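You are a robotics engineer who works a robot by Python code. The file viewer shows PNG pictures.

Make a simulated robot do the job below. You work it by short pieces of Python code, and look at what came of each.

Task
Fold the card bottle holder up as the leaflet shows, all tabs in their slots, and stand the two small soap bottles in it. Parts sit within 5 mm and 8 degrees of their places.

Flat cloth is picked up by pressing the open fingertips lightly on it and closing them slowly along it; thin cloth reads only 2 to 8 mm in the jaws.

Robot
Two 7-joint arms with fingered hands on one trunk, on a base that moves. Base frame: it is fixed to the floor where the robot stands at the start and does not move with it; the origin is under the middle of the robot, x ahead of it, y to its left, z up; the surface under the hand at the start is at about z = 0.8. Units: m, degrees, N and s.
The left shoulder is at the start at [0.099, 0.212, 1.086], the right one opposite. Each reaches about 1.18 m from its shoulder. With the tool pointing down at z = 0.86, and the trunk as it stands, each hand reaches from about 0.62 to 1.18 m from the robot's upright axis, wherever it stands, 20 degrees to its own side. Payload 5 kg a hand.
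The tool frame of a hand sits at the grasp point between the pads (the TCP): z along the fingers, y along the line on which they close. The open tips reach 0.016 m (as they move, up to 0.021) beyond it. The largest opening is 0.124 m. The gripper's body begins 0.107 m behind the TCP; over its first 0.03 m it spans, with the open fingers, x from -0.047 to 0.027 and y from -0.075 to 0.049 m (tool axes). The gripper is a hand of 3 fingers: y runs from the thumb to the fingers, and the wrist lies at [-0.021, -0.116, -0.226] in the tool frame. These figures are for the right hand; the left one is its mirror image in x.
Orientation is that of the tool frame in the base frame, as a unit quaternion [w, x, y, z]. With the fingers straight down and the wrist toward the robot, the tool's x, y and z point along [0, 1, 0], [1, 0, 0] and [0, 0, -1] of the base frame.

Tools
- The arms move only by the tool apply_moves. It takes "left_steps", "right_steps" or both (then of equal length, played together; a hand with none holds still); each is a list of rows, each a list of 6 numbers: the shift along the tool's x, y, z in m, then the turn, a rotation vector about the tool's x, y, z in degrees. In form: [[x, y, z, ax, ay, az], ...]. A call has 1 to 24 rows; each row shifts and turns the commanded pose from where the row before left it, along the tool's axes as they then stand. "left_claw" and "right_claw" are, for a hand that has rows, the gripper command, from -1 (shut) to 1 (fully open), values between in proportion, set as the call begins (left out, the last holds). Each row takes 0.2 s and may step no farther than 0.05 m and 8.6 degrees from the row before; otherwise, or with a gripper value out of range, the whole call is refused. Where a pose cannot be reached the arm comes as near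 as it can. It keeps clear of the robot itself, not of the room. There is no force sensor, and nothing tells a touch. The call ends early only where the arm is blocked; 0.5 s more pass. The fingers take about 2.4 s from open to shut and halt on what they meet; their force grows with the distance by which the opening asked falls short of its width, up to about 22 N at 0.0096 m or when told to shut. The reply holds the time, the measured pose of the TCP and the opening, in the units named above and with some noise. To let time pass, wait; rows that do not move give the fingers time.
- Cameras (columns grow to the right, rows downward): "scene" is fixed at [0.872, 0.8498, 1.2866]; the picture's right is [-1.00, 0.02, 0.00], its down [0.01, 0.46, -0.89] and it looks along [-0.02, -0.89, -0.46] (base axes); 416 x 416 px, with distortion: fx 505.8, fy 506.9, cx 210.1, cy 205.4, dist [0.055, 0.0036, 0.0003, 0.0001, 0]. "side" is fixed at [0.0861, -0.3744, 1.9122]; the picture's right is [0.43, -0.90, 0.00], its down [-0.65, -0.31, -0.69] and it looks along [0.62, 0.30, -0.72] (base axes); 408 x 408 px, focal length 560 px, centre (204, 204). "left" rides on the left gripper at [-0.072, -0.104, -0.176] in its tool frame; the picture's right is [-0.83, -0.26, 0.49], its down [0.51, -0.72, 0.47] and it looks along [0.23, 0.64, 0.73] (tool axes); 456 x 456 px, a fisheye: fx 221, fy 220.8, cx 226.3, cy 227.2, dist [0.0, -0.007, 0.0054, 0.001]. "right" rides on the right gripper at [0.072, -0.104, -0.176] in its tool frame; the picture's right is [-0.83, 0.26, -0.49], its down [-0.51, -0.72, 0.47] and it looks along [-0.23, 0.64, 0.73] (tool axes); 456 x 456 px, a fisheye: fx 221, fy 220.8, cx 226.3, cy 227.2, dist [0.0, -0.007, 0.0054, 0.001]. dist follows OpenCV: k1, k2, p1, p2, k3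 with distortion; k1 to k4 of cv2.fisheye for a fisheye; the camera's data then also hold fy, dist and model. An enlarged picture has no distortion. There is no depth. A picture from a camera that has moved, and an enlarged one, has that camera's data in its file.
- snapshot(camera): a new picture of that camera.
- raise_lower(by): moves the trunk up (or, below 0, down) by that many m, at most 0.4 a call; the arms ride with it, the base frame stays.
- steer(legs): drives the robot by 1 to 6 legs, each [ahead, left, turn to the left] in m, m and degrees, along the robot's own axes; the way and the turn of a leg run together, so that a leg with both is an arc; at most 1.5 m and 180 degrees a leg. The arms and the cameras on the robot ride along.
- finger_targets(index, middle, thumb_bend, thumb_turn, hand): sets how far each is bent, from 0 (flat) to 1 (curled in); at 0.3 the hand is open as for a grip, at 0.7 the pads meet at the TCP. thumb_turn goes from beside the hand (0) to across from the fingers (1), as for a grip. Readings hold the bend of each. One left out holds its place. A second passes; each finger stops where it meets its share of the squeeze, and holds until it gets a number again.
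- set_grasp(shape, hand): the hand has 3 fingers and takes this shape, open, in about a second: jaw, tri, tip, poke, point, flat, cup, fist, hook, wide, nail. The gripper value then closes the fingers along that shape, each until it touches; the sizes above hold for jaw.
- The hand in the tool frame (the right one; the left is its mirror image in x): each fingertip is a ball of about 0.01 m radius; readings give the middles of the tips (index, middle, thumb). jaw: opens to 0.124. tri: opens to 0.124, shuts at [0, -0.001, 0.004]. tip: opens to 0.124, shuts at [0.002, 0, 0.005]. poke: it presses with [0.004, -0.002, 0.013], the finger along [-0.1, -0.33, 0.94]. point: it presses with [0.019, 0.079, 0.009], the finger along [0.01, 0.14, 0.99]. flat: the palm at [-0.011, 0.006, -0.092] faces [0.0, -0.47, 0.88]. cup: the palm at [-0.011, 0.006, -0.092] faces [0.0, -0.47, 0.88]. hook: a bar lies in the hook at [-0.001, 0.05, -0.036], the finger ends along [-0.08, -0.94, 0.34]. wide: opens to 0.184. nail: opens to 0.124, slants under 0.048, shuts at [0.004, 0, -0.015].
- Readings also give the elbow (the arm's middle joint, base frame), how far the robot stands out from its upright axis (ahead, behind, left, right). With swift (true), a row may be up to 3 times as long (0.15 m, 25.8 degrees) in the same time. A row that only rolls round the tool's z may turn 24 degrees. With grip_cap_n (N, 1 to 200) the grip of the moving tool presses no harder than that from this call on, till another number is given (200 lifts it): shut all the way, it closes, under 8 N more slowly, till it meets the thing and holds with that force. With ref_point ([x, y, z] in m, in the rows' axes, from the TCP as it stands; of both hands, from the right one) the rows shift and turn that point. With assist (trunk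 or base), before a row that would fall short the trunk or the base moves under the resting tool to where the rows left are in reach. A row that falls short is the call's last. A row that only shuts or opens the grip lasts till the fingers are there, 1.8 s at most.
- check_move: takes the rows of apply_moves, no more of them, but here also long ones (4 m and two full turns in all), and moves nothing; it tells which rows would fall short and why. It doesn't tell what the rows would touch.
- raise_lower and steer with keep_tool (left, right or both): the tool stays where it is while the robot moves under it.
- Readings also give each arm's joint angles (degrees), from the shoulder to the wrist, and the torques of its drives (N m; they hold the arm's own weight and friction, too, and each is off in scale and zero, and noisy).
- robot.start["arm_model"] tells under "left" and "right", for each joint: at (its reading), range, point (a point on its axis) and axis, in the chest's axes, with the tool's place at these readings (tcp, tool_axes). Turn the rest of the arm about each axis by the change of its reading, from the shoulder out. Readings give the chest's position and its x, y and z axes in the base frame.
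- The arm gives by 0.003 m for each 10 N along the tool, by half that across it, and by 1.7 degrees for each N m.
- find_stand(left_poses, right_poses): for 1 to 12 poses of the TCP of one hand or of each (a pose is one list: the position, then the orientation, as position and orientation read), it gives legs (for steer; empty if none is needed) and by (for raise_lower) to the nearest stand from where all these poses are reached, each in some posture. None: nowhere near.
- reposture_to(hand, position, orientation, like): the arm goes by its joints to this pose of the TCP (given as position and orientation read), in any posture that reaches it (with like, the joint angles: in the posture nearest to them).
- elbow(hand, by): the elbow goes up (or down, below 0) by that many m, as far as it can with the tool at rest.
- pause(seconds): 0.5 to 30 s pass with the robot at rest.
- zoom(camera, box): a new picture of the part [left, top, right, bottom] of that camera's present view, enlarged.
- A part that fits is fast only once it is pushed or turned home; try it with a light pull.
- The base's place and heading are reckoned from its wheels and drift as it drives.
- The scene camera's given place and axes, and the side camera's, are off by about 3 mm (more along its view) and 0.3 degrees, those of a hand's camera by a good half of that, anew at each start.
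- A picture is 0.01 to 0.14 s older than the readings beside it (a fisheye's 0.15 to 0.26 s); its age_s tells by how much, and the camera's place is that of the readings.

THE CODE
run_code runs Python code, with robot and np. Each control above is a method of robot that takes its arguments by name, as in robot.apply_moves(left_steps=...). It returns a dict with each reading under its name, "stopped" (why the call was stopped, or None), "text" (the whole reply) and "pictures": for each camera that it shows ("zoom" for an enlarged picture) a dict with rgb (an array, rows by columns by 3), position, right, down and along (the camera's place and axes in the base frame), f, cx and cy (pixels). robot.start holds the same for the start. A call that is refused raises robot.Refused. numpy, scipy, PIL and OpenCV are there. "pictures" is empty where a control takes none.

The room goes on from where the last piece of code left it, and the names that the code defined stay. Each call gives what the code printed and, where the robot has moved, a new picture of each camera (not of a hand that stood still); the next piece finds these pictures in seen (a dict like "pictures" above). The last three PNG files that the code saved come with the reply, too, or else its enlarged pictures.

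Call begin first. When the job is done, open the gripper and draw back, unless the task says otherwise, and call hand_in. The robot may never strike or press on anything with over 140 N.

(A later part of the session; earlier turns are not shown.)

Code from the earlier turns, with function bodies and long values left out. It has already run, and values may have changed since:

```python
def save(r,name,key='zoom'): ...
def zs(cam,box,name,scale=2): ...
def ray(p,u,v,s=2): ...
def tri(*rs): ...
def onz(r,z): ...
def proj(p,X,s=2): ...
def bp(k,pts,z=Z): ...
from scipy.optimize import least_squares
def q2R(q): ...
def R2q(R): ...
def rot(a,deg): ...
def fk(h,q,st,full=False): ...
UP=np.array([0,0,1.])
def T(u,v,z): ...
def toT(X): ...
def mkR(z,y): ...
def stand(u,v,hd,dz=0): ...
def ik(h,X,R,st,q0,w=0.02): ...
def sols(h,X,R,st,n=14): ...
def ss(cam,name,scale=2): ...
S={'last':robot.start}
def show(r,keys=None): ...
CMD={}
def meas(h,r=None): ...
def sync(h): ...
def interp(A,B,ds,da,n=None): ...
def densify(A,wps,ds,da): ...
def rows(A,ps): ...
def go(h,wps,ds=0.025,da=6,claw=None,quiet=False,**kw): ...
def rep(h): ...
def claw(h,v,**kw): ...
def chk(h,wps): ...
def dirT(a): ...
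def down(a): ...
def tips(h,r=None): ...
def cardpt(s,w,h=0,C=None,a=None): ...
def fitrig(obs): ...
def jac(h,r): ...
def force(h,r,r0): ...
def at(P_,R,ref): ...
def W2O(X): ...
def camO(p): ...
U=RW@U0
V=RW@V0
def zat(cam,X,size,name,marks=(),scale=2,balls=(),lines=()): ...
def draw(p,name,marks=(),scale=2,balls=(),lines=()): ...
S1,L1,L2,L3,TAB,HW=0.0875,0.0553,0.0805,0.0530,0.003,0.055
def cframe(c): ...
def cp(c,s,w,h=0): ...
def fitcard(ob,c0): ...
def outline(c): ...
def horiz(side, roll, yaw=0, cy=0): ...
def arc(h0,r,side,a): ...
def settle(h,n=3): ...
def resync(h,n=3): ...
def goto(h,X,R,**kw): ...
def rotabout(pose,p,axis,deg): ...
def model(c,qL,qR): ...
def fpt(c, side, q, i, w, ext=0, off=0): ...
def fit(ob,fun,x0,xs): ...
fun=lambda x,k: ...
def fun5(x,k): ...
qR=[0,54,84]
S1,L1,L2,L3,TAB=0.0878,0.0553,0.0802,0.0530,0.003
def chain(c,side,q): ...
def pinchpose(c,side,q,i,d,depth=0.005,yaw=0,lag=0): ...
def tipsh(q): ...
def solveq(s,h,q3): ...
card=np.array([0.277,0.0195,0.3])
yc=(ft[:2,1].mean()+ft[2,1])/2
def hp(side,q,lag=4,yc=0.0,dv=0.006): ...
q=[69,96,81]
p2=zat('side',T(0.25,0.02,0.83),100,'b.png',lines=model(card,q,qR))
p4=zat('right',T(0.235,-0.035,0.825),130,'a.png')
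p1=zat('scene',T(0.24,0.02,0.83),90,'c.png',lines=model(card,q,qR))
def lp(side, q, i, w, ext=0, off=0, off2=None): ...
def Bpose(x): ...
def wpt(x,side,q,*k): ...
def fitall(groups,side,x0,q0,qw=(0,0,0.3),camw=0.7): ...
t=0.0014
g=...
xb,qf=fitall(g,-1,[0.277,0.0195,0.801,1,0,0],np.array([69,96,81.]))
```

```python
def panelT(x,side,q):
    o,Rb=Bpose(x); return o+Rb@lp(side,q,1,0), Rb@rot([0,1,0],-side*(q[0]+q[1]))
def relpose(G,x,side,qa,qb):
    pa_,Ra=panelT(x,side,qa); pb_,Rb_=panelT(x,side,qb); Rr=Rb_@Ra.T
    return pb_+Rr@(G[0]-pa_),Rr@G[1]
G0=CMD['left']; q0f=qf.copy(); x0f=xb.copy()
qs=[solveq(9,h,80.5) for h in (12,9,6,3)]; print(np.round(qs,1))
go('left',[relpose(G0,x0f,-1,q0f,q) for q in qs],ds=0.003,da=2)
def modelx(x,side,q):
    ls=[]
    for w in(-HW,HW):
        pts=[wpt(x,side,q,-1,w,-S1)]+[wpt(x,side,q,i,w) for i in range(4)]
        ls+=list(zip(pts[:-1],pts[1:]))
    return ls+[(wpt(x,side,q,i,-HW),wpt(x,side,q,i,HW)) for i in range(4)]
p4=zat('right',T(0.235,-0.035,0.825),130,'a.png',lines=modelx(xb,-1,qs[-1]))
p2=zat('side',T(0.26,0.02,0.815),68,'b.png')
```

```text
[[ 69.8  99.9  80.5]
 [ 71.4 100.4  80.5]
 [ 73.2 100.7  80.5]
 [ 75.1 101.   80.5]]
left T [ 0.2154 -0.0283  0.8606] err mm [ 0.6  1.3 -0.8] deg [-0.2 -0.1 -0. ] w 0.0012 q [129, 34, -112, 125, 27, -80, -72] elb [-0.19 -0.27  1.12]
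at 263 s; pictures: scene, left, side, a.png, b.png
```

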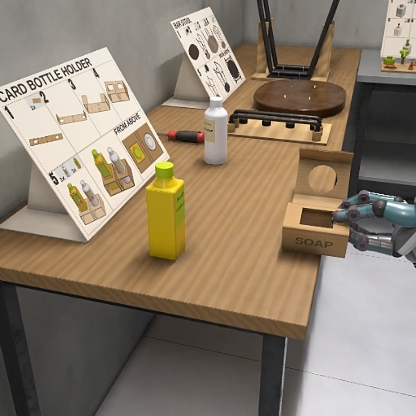

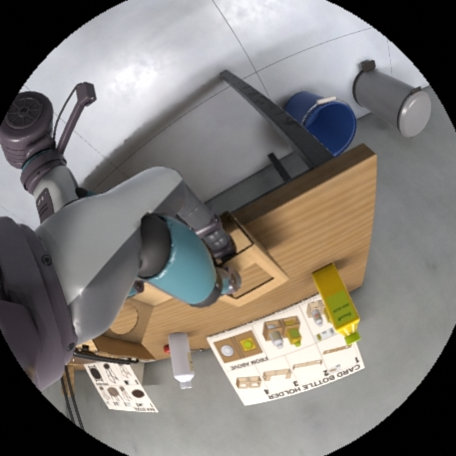

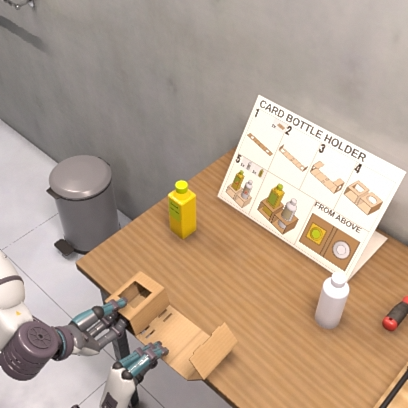

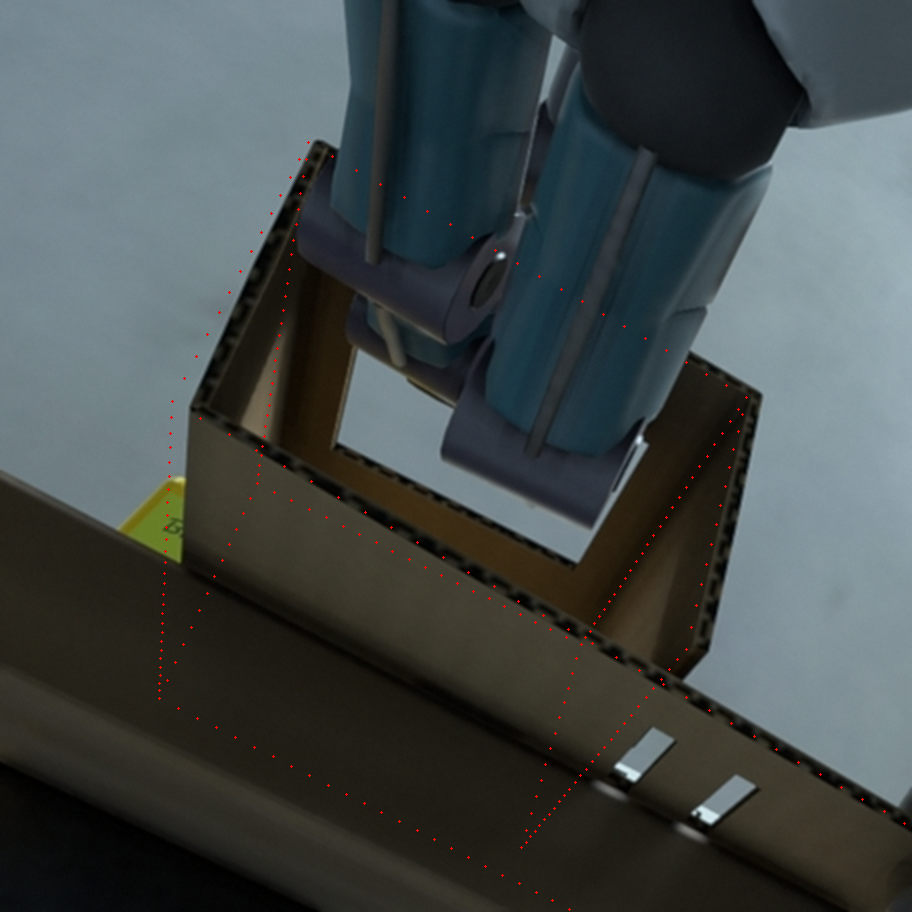

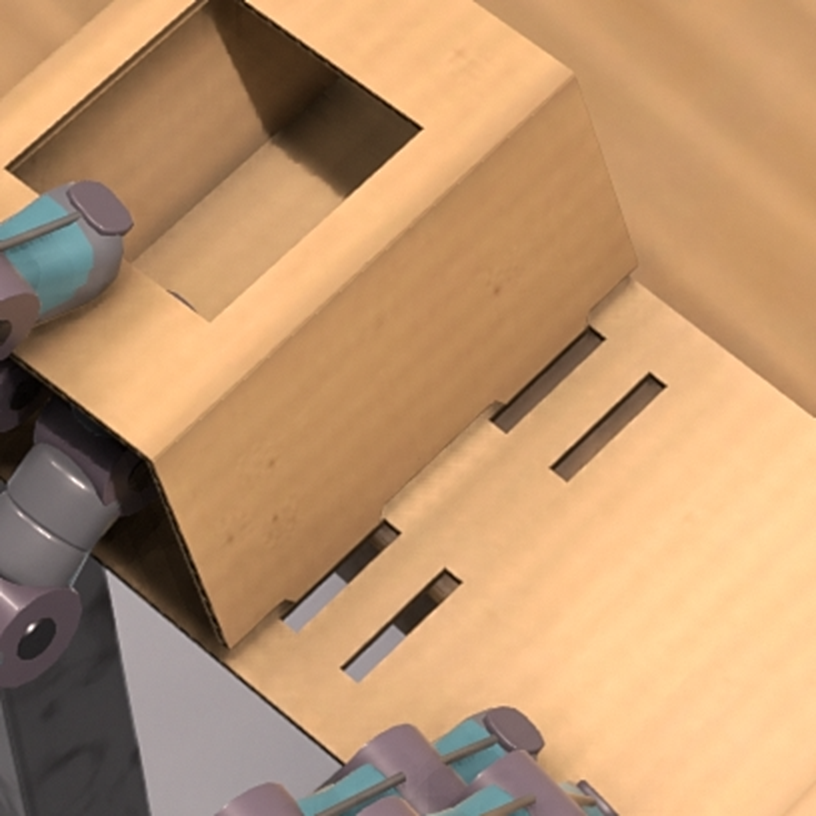

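```python
e=t*.7
g=[(p4,[((191,407),(0,-HW,0,e,e)),((316,140),(1,-HW,0,e,e)),((761,396),(2,-HW,0,e,e)),((709,650),(3,-HW,0,t)),((655,726),(-1,-0.0418,0.0102,t)),((677,740),(-1,-0.0418,0.0058,t)),((736,774),(-1,-0.0418,-0.0058,t)),((759,788),(-1,-0.0418,-0.0102,t))]),
(p2,[((576,76),(2,HW,0,e,e)),((637,263),(3,HW,0,t)),((154,461),(2,-HW,0,e,e)),((229,648),(3,-HW,0,t)),((605,338),(-1,0.0418,0.0058,-t)),((505,433),(-1,0.014,0.0058,-t)),((401,532),(-1,-0.014,0.0058,-t)),((295,632),(-1,-0.0418,0.0058,-t)),((667,384),(-1,0.0418,-0.0102,-t)),((356,682),(-1,-0.0418,-0.0102,-t)),((423,128),(2,0.0278,-0.0127,t)),((7,168),(1,-0.0278,0.0,t))][:-1])]
xb,qf=fitall(g,-1,xb,np.array(qs[-1]))
```

```text
base [0.2782 0.0183 0.8035] [2.7 0.4 0.3] q [ 73.7 102.   80.8] tip [10.3  3. ] camoff [ 0.2  0.7  0.3 -0.2 -0.7 -0.3]
res [0.5 0.6 0.5 0.5 0.5 0.3 0.2 0.3 0.6 0.4 0.5 0.4 0.3 0.2 0.2 0.3 0.4 0.4 0.3]
at 263 s; pictures: none, as the robot has not moved
```

```python
G0=CMD['left']; q0f=qf.copy(); x0f=xb.copy()
qs=[solveq(s,h,80.8) for s,h in ((8.5,2),(7.5,0),(7.5,-2.5))]; print(np.round(qs,1))
go('left',[relpose(G0,x0f,-1,q0f,q) for q in qs],ds=0.002,da=1)
p4=zat('right',T(0.235,-0.035,0.825),130,'a.png')
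p2=zat('side',T(0.26,0.02,0.815),68,'b.png')
```

```text
[[ 76.7 100.2  80.8]
 [ 79.2  99.2  80.8]
 [ 81.   99.2  80.8]]
left T [ 0.2234 -0.0269  0.8607] err mm [1.6 2.3 0.7] deg [-0.4  0.  -0.2] w 0.0012 q [130, 32, -113, 124, 29, -82, -74] elb [-0.17 -0.26  1.13]
at 265 s; pictures: scene, left, side, a.png, b.png
```

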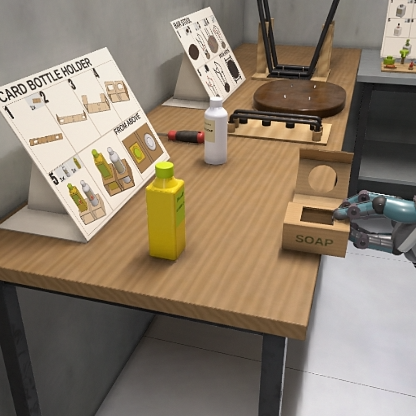

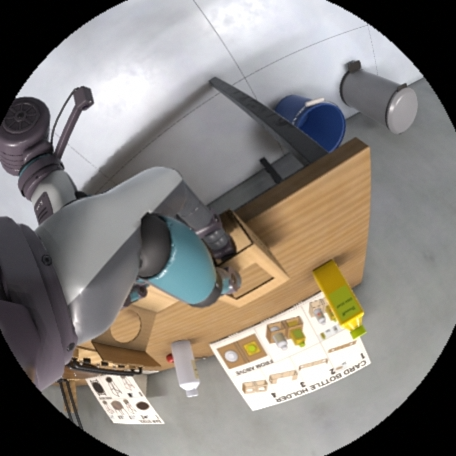

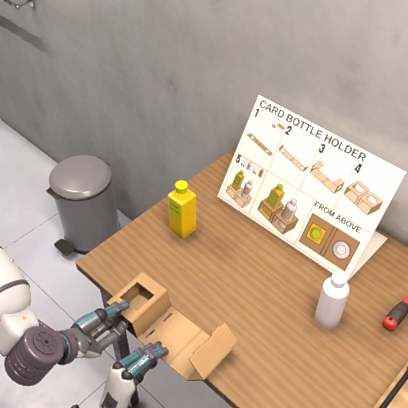

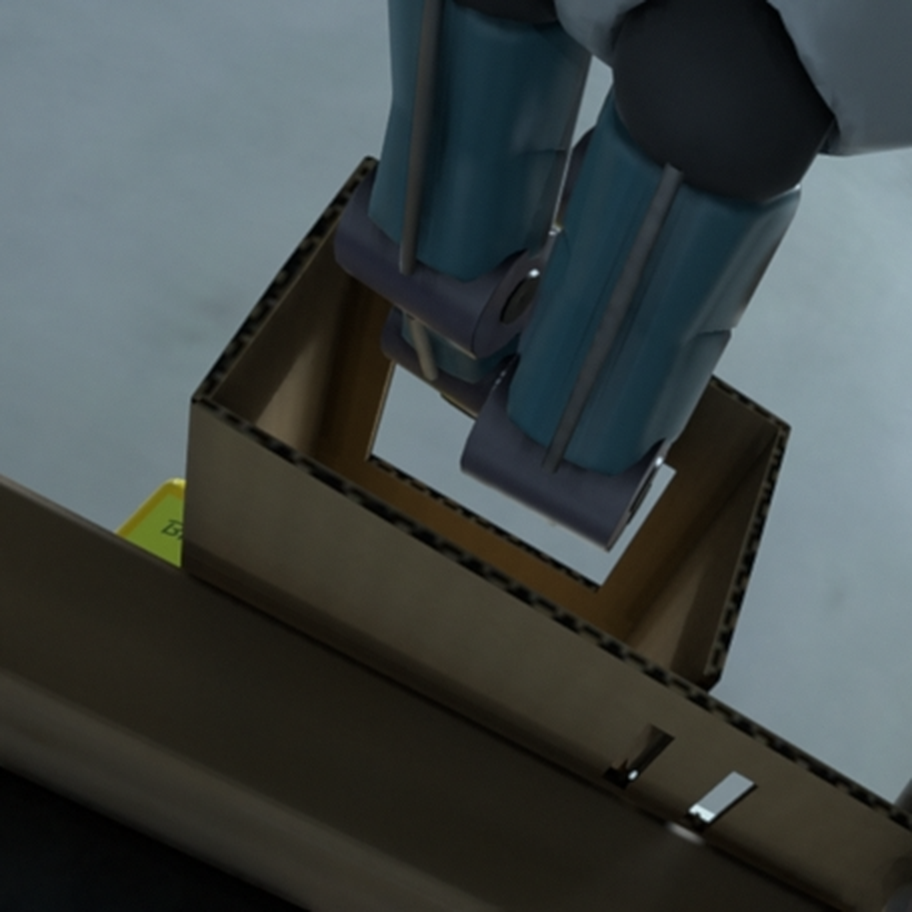

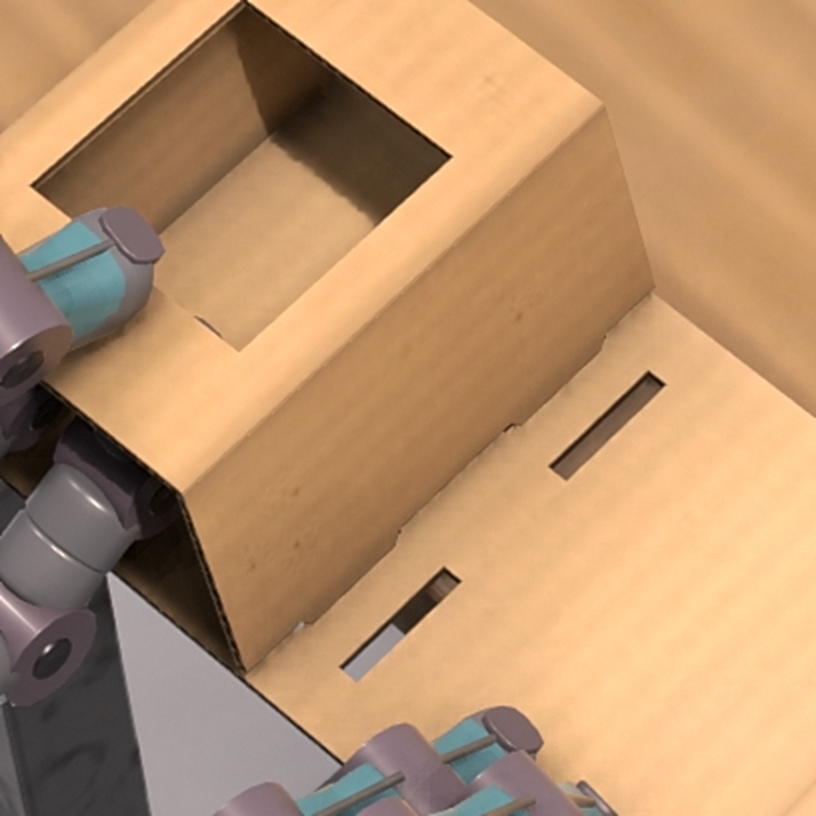

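```python
G1=CMD['left']
go('left',[(G1[0]-U*0.001-UP*0.0005,G1[1]),(G1[0]-U*0.0022-UP*0.002,G1[1])],ds=0.001,da=1); print(S['last']['left_fingertips'])
p4=zat('right',T(0.265,-0.03,0.81),80,'a.png')
p2=zat('side',T(0.26,0.02,0.815),68,'b.png')
```

```text
left T [ 0.2203 -0.0279  0.8569] err mm [ 0.6  1.3 -1.1] deg [-0.4 -0.  -0.5] w 0.0013 q [130, 32, -113, 124, 29, -82, -74] elb [-0.17 -0.26  1.12]
[[-0.0094, 0.0088, 0.0039], [0.0145, 0.0094, 0.0039], [-0.0006, -0.0083, 0.0029]]
at 266 s; pictures: scene, side, a.png, b.png
```

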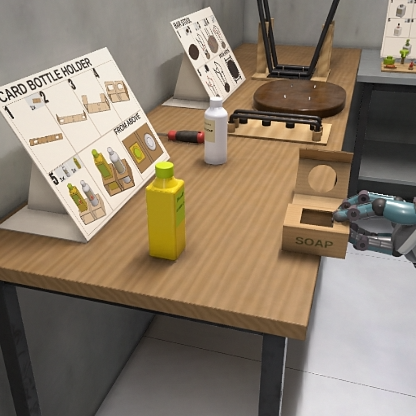

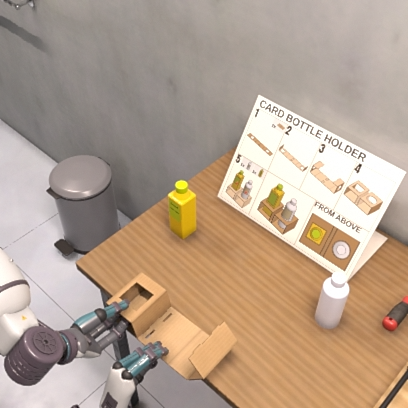

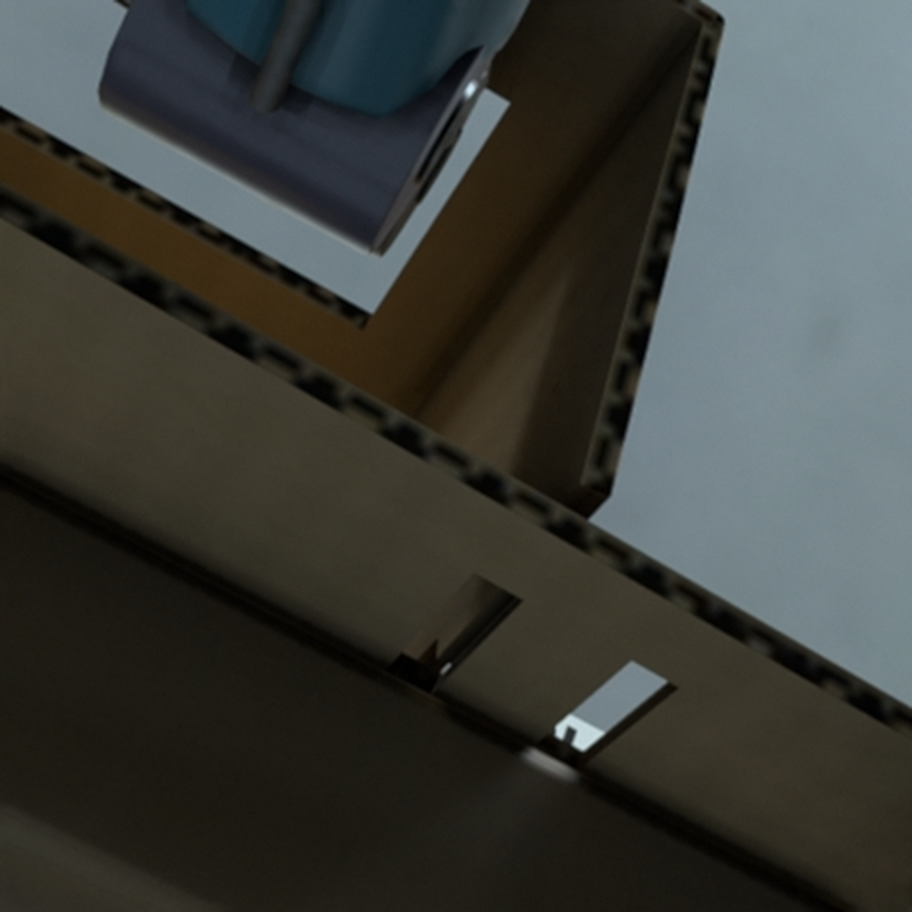

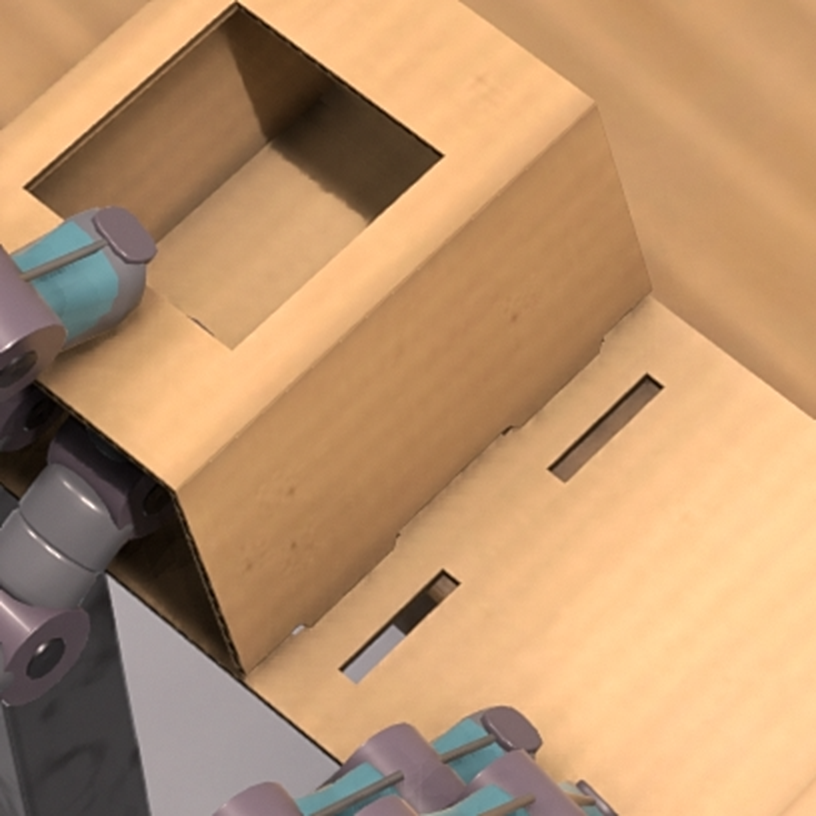

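```python
G1=CMD['left']
go('left',[(G1[0]+UP*0.004,G1[1])],ds=0.002,da=1); print(S['last']['left_fingertips'])
p4=zat('right',T(0.265,-0.03,0.81),80,'a.png')
p2=zat('side',T(0.26,0.02,0.815),68,'b.png')
```

```text
left T [ 0.2217 -0.0275  0.8621] err mm [2.  1.8 0.1] deg [-0.4  0.1 -0.4] w 0.0013 q [130, 32, -113, 124, 29, -82, -74] elb [-0.17 -0.26  1.13]
[[-0.0094, 0.0088, 0.0039], [0.0145, 0.0094, 0.0039], [-0.0006, -0.0083, 0.0029]]
at 266 s; pictures: scene, right, left, side, a.png, b.png
```

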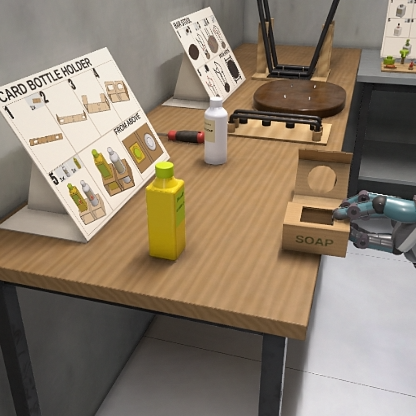

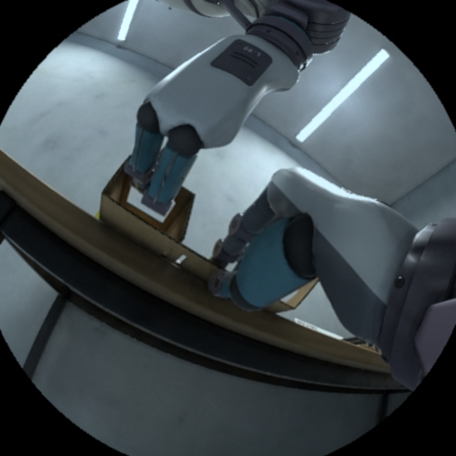

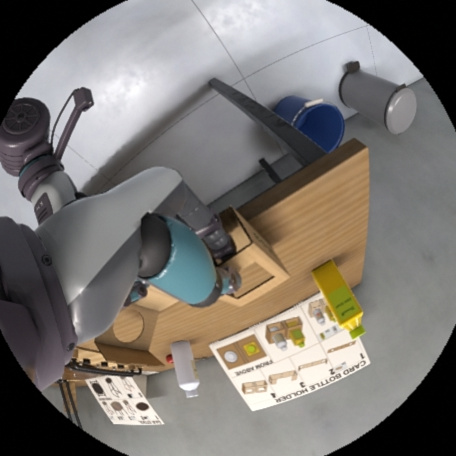

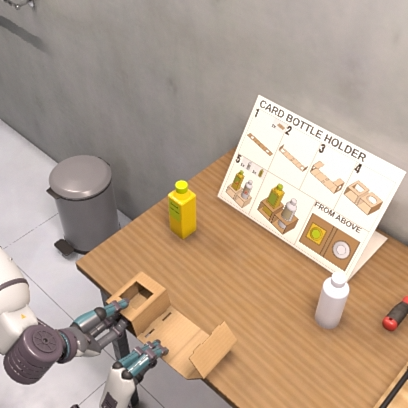

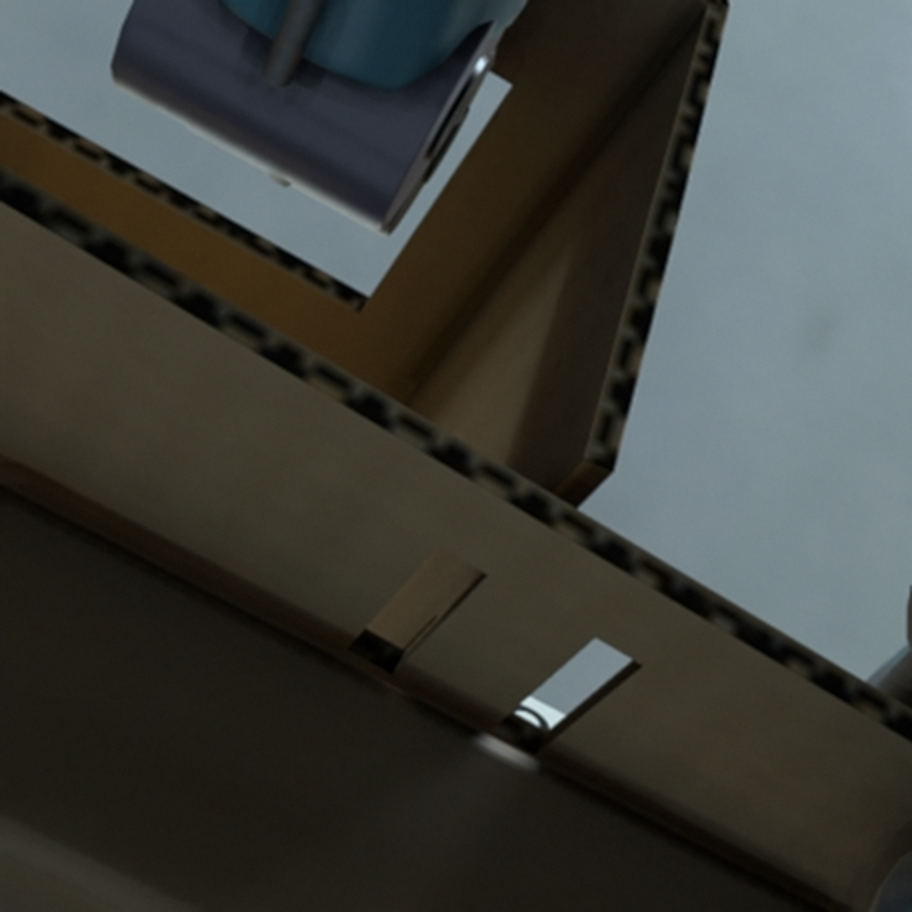

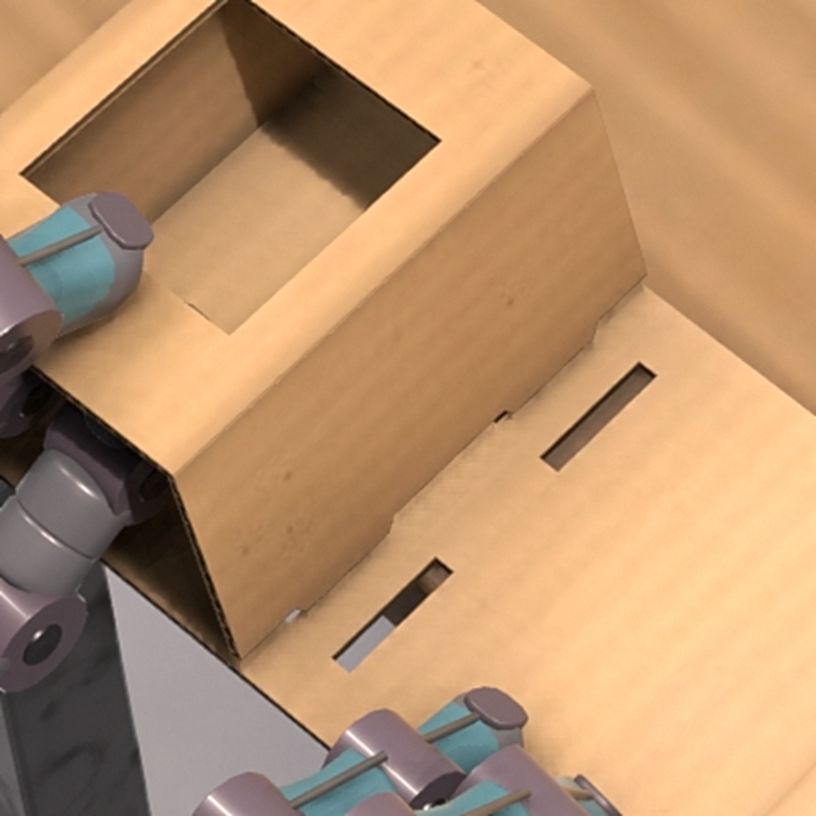

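```python
rep('right'); print(S['last']['right_fingertips'],S['last']['chest position'])
def sideobs(c2far,endfar,c3near,endnear,sl_far,sl_near,holeA=None):
    ob=[(c2far,(2,HW,0,e,e)),(endfar,(3,HW,0,t)),(c3near,(2,-HW,0,e,e)),(endnear,(3,-HW,0,t)),(sl_far,(-1,0.0418,-0.0102,-t)),(sl_near,(-1,-0.0418,-0.0102,-t))]
    if holeA: ob.append((holeA,(2,0.0278,-0.0127,t)))
    return ob
p5=zat('right',T(0.235,-0.035,0.825),130,'c.png')
```

```text
right T [ 0.3259 -0.0296  0.8045] err mm [ 0.3 -0.7 -0.2] deg [0.  0.3 0.2] w 0.0001 q [32, -1, -15, 106, 26, 24, -33] elb [ 0.46 -0.68  0.62]
[[0.008, 0.0066, 0.0061], [-0.0154, 0.008, 0.0049], [-0.0002, -0.0109, 0.003]] [-0.0305, 0.248, 1.1166]
at 266 s; pictures: c.png
```

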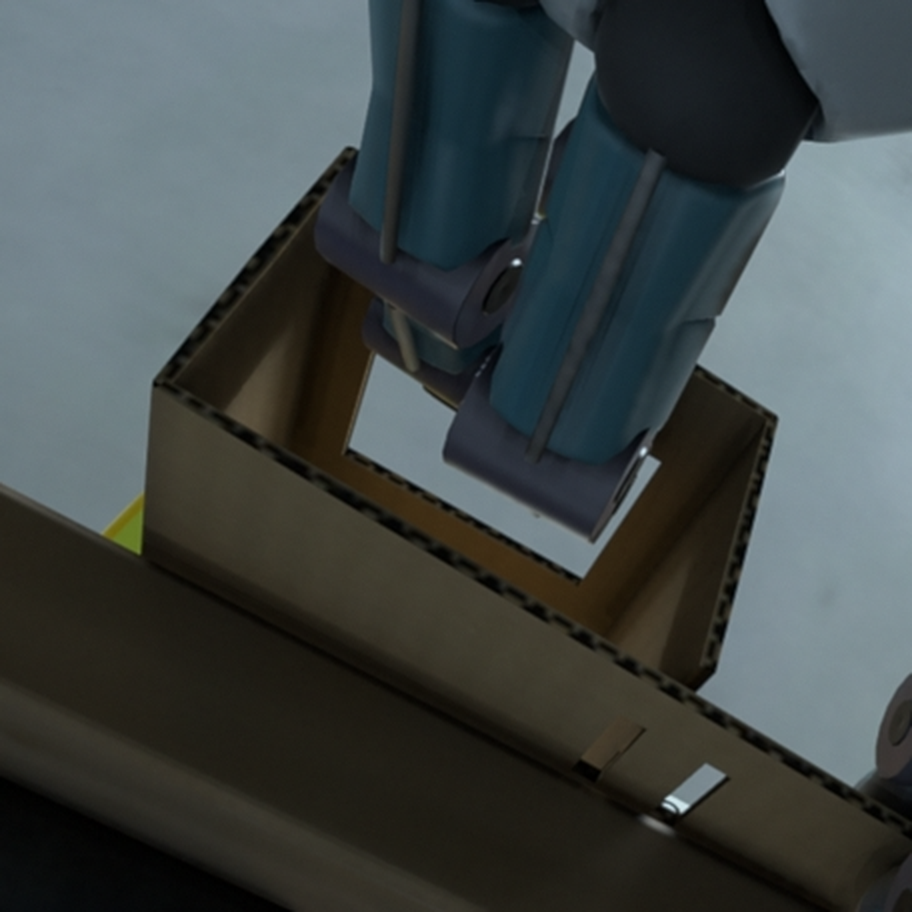

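```python
def rightobs(c1,c2,c3,end,slA,slB):
    return [(c1,(0,-HW,0,e,e)),(c2,(1,-HW,0,e,e)),(c3,(2,-HW,0,e,e)),(end,(3,-HW,0,t)),(slA,(-1,-0.0418,0.0058,t)),(slB,(-1,-0.0418,-0.0102,t))]
g=[(p5,rightobs((153,384),(347,146),(778,418),(717,667),(646,728),(731,778))),(p2,sideobs((595,90),(646,272),(174,473),(241,659),(656,375),(347,671),(440,141)))]
xb,qf=fitall(g,-1,xb,np.array([82,98,80.8]))
G0=CMD['left']; q0f=qf.copy(); x0f=xb.copy()
dz=0.8015-wpt(xb,-1,qf,0,0)[2]; print('c1 lift',-dz)
qn=solveq(8.3,2.5,80.8); print(qn)
X,R=relpose(G0,x0f,-1,q0f,qn); print(toT(X)-toT(G0[0]))
go('left',[(X+UP*dz*0.7,R)],ds=0.002,da=1)
p5=zat('right',T(0.235,-0.035,0.825),130,'a.png')
p2=zat('side',T(0.26,0.02,0.815),68,'b.png')
```

```text
base [0.2732 0.0183 0.8033] [3.1 0.  1.1] q [82.1 95.2 80.9] tip [3.9 2.3] camoff [ 0.1 -0.3 -0.1 -0.1  0.3  0.1]
res [0.6 0.2 0.6 0.7 0.3 0.2 0.6 0.6 0.3 0.3 0.7 0.4 0.4]
c1 lift 0.003489984620303921
[np.float64(76.5835635612467), np.float64(99.95179294509866), 80.8]
[-0.0052 -0.0003 -0.0004]
left T [ 0.2157 -0.0286  0.8577] err mm [ 1.2  0.9 -1.4] deg [-0.4  0.   0.1] w 0.001 q [130, 33, -114, 124, 28, -81, -73] elb [-0.18 -0.27  1.13]
at 268 s; pictures: scene, left, side, a.png, b.png
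```

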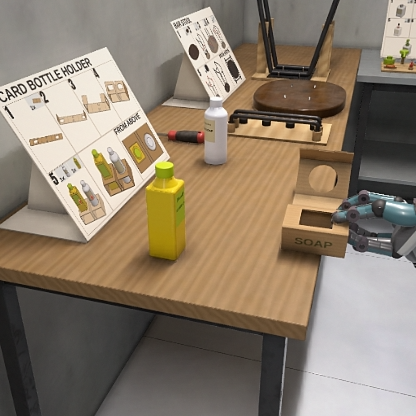

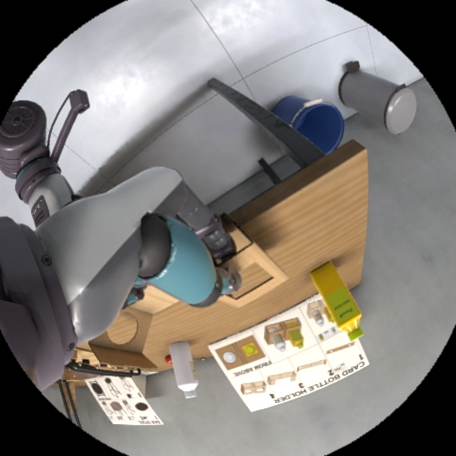

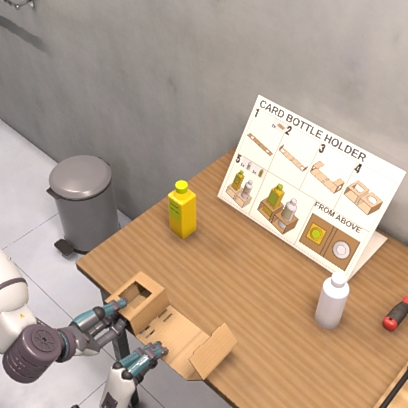

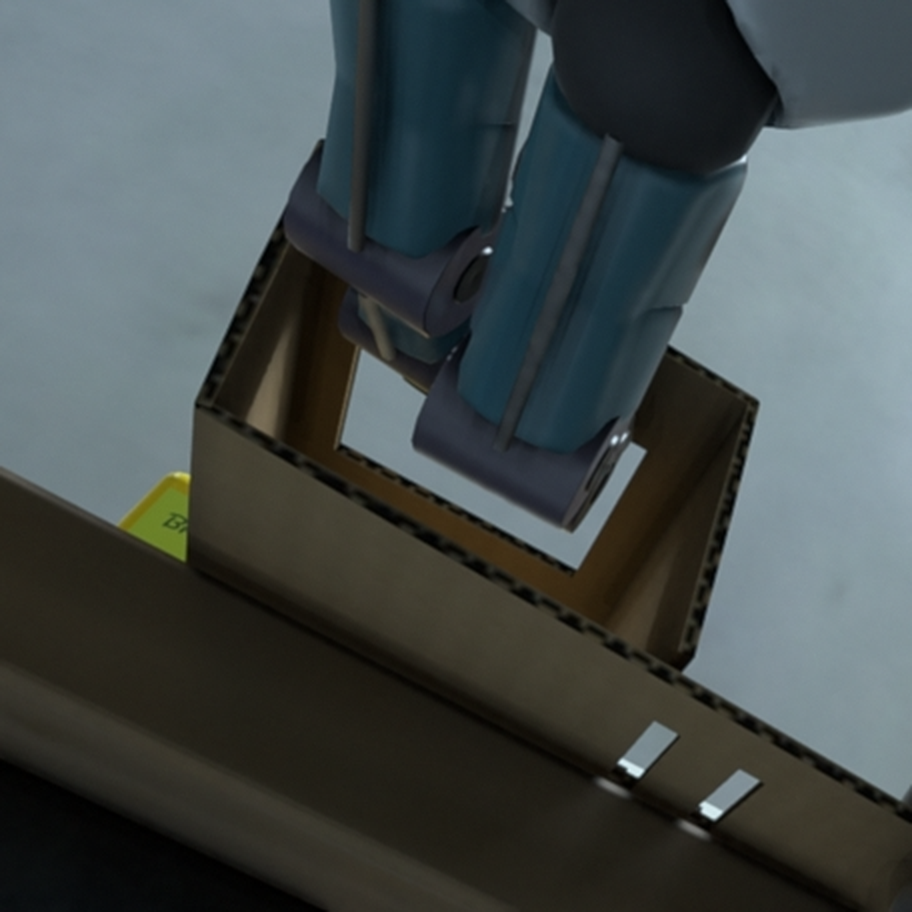

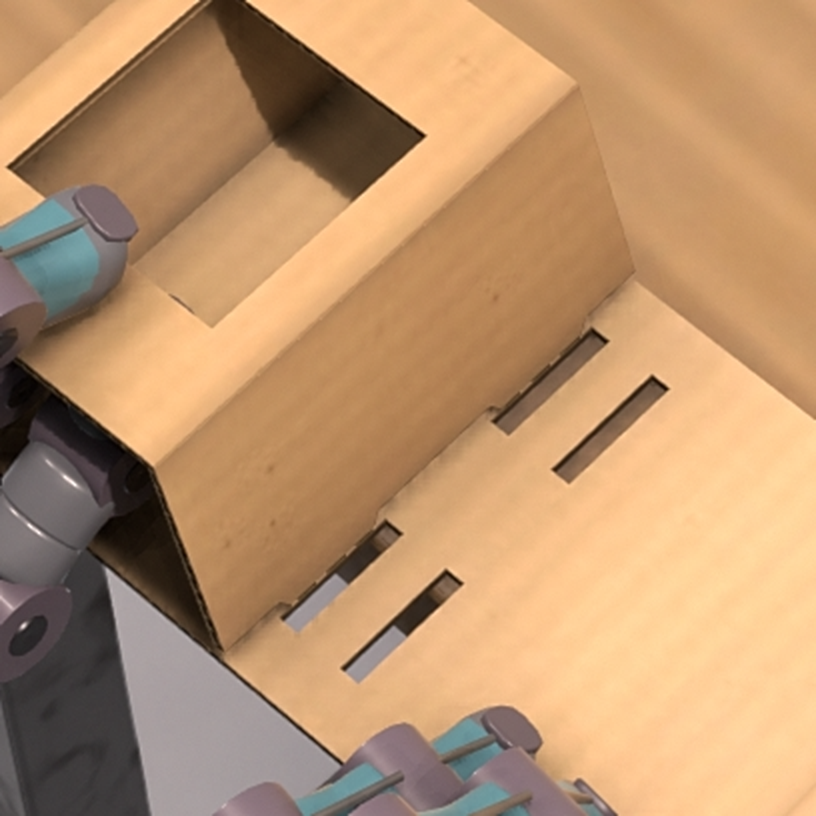

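```python
g=[(p5,rightobs((196,403),(321,140),(759,404),(695,658),(680,736),(763,784))),(p2,sideobs((579,86),(635,272),(156,469),(222,652),(669,387),(357,683),(426,136)))]
xb,qf=fitall(g,-1,xb,np.array([76,100,80.8]))
G0=CMD['left']; q0f=qf.copy(); x0f=xb.copy()
s0,h0=tipsh(qf)
qn=solveq(s0-3.3,max(h0,1.2),qf[2]); print(qn)
X,R=relpose(G0,x0f,-1,q0f,qn); print(toT(X)-toT(G0[0]))
go('left',[(X,R)],ds=0.001,da=0.5)
p5=zat('right',T(0.235,-0.035,0.825),130,'a.png')
p2=zat('side',T(0.26,0.02,0.815),68,'b.png')
```

```text
base [0.278  0.0184 0.803 ] [2.3 0.3 0.7] q [ 73.2 104.5  80.3] tip [12.1 -0.2] camoff [ 0.   0.3  0.1 -0.  -0.3 -0.1]
res [0.6 0.6 0.2 0.4 0.2 0.2 0.4 0.2 0.4 0.4 0.4 0.1 0.1]
[np.float64(76.39914019367437), np.float64(100.981603797758), np.float64(80.31797562589568)]
[0.0029 0.0001 0.001 ]
left T [ 0.2182 -0.0278  0.8596] err mm [ 0.9  1.6 -0.6] deg [-0.4 -0.1  0. ] w 0.001 q [130, 33, -113, 124, 28, -81, -73] elb [-0.17 -0.27  1.13]
at 269 s; pictures: scene, left, side, a.png, b.png
```

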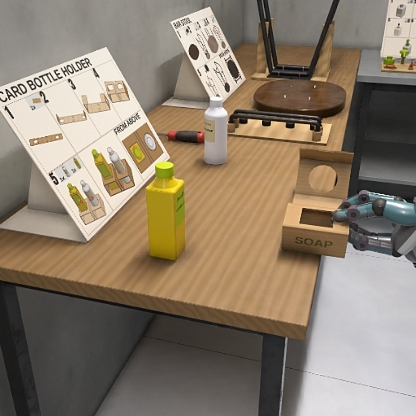

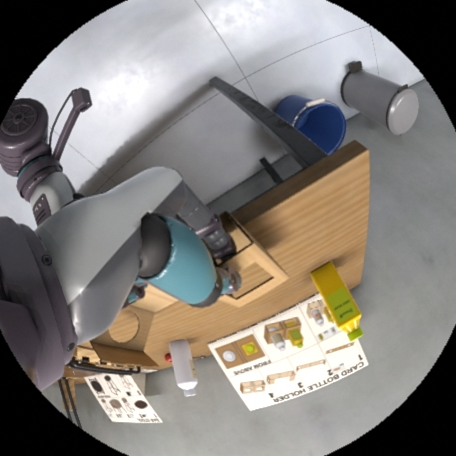

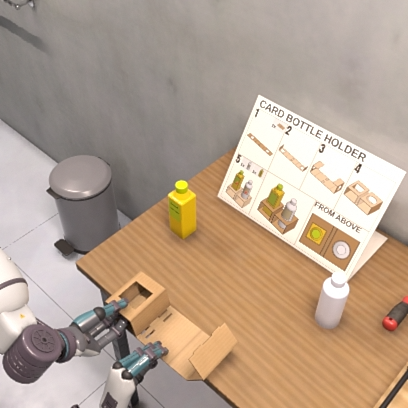

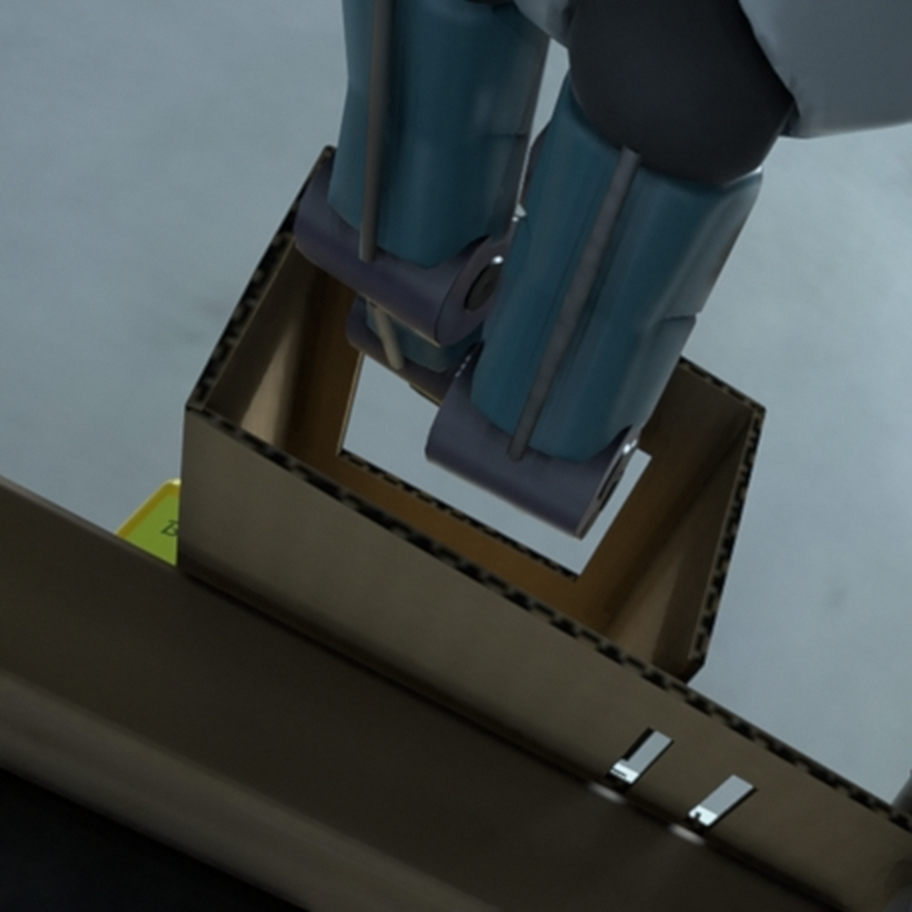

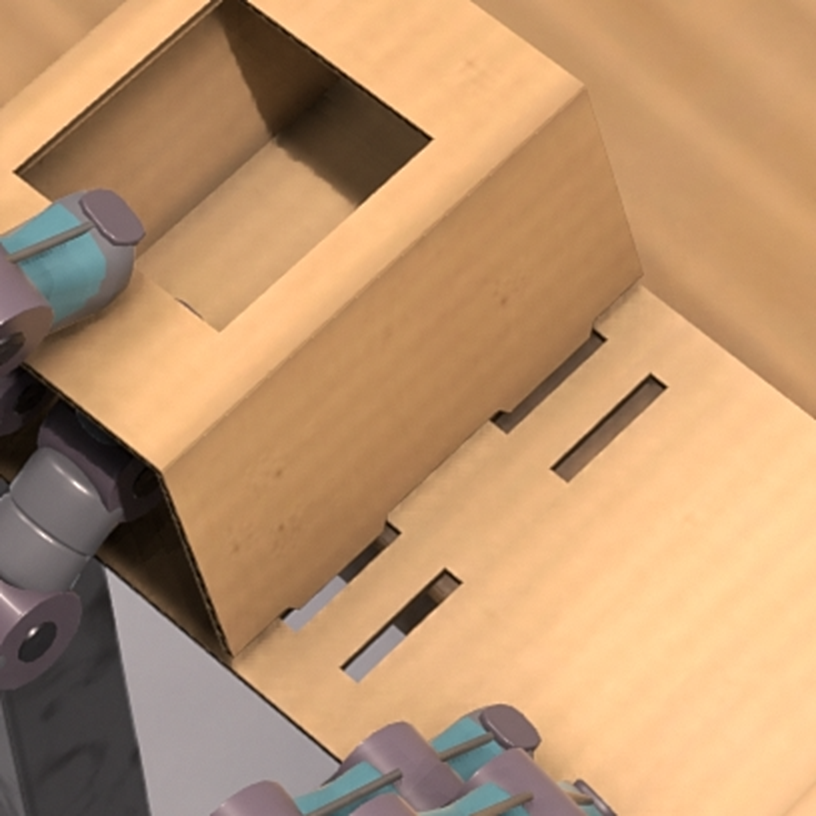

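```python
def step(h_,side,ds_,dh_,q=None):
    q=qf if q is None else q
    s0,h0=tipsh(q); qn=solveq(s0+ds_,h0+dh_,q[2]); X,R=relpose(CMD[h_],xb,side,q,qn)
    go(h_,[(X,R)],ds=0.0007,da=0.5); return np.array(qn)
qf=np.array(solveq(10.3,0.5,80.5))
qf=step('left',-1,-2.0,-0.7)
p5=zat('right',T(0.265,-0.03,0.81),80,'a.png')
p2=zat('side',T(0.26,0.02,0.815),68,'b.png')
```

```text
left T [ 0.2219 -0.0268  0.8588] err mm [ 1.7  2.5 -1.4] deg [-0.1  0.3  0. ] w 0.001 q [130, 32, -114, 124, 28, -82, -74] elb [-0.17 -0.27  1.13]
at 270 s; pictures: scene, left, side, a.png, b.png
```

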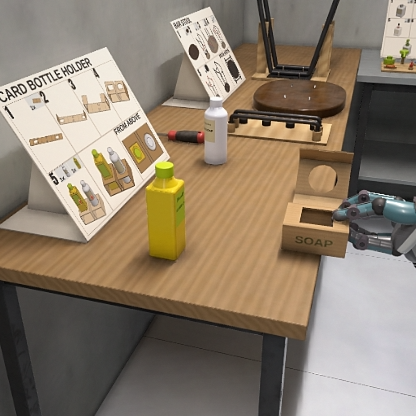

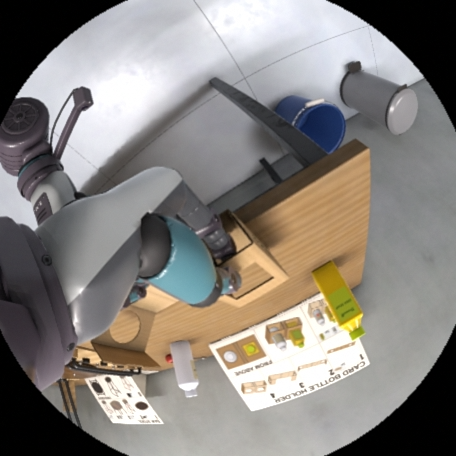

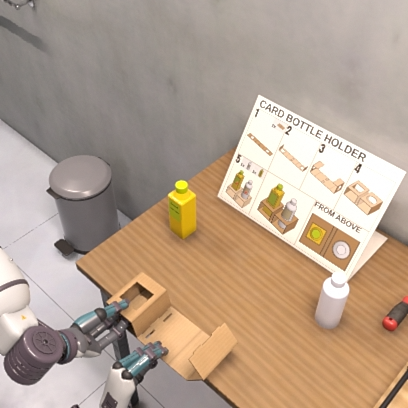

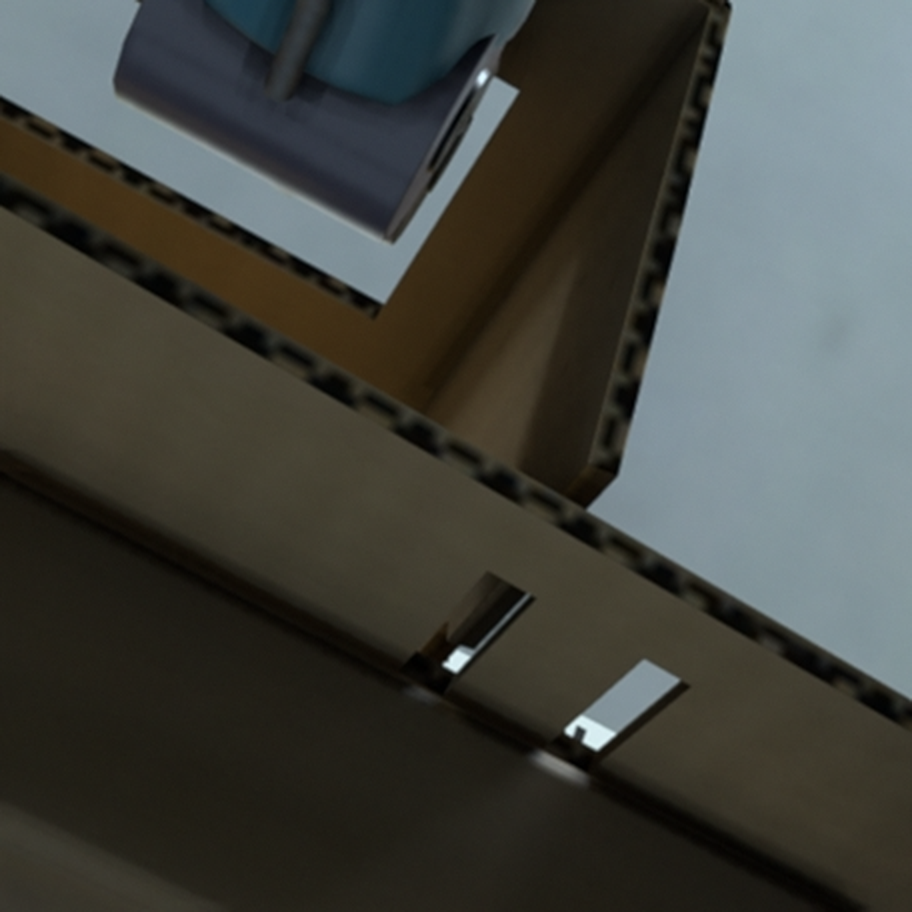

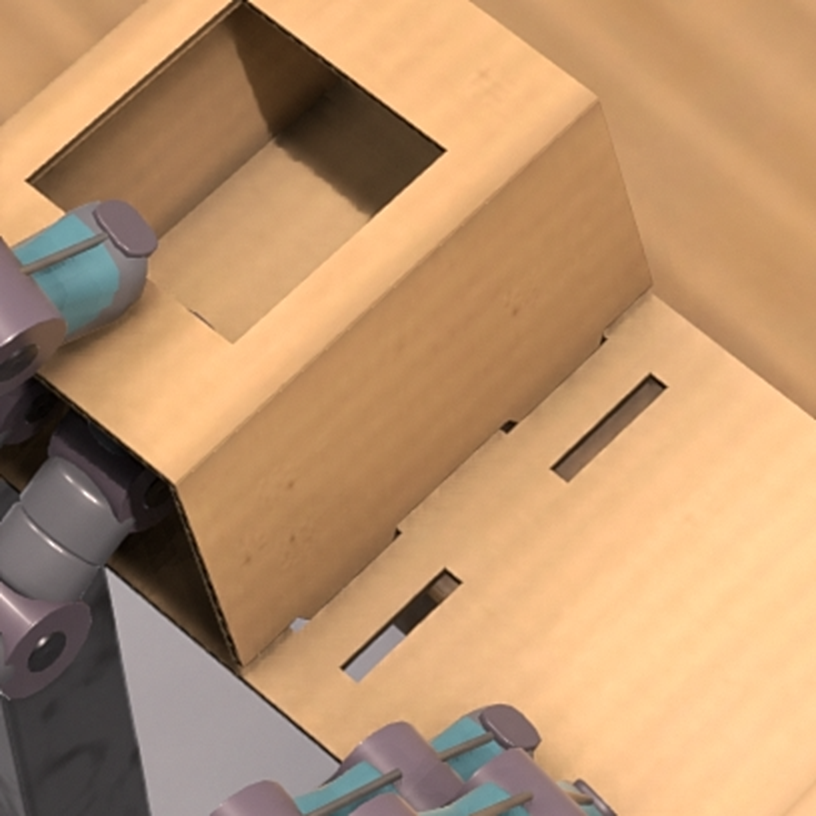

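```python
qf=np.array(solveq(7.2,0.3,80.5))
s0,h0=tipsh(qf); G0=CMD['left']
qs=[solveq(s0+a,h0+b,80.5) for a,b in ((0.4,-0.3),(0.8,-1.0),(0.9,-2.0),(0.9,-3.2))]
go('left',[relpose(G0,xb,-1,qf,q) for q in qs],ds=0.001,da=1); qf=np.array(qs[-1])
p5=zat('right',T(0.265,-0.03,0.81),80,'a.png')
p2=zat('side',T(0.26,0.02,0.815),68,'b.png')
```

```text
left T [ 0.2239 -0.0267  0.858 ] err mm [ 2.5  2.5 -1. ] deg [-0.2  0.2 -0.2] w 0.0016 q [130, 31, -114, 124, 29, -83, -75] elb [-0.16 -0.26  1.13]
at 271 s; pictures: scene, left, side, a.png, b.png
```

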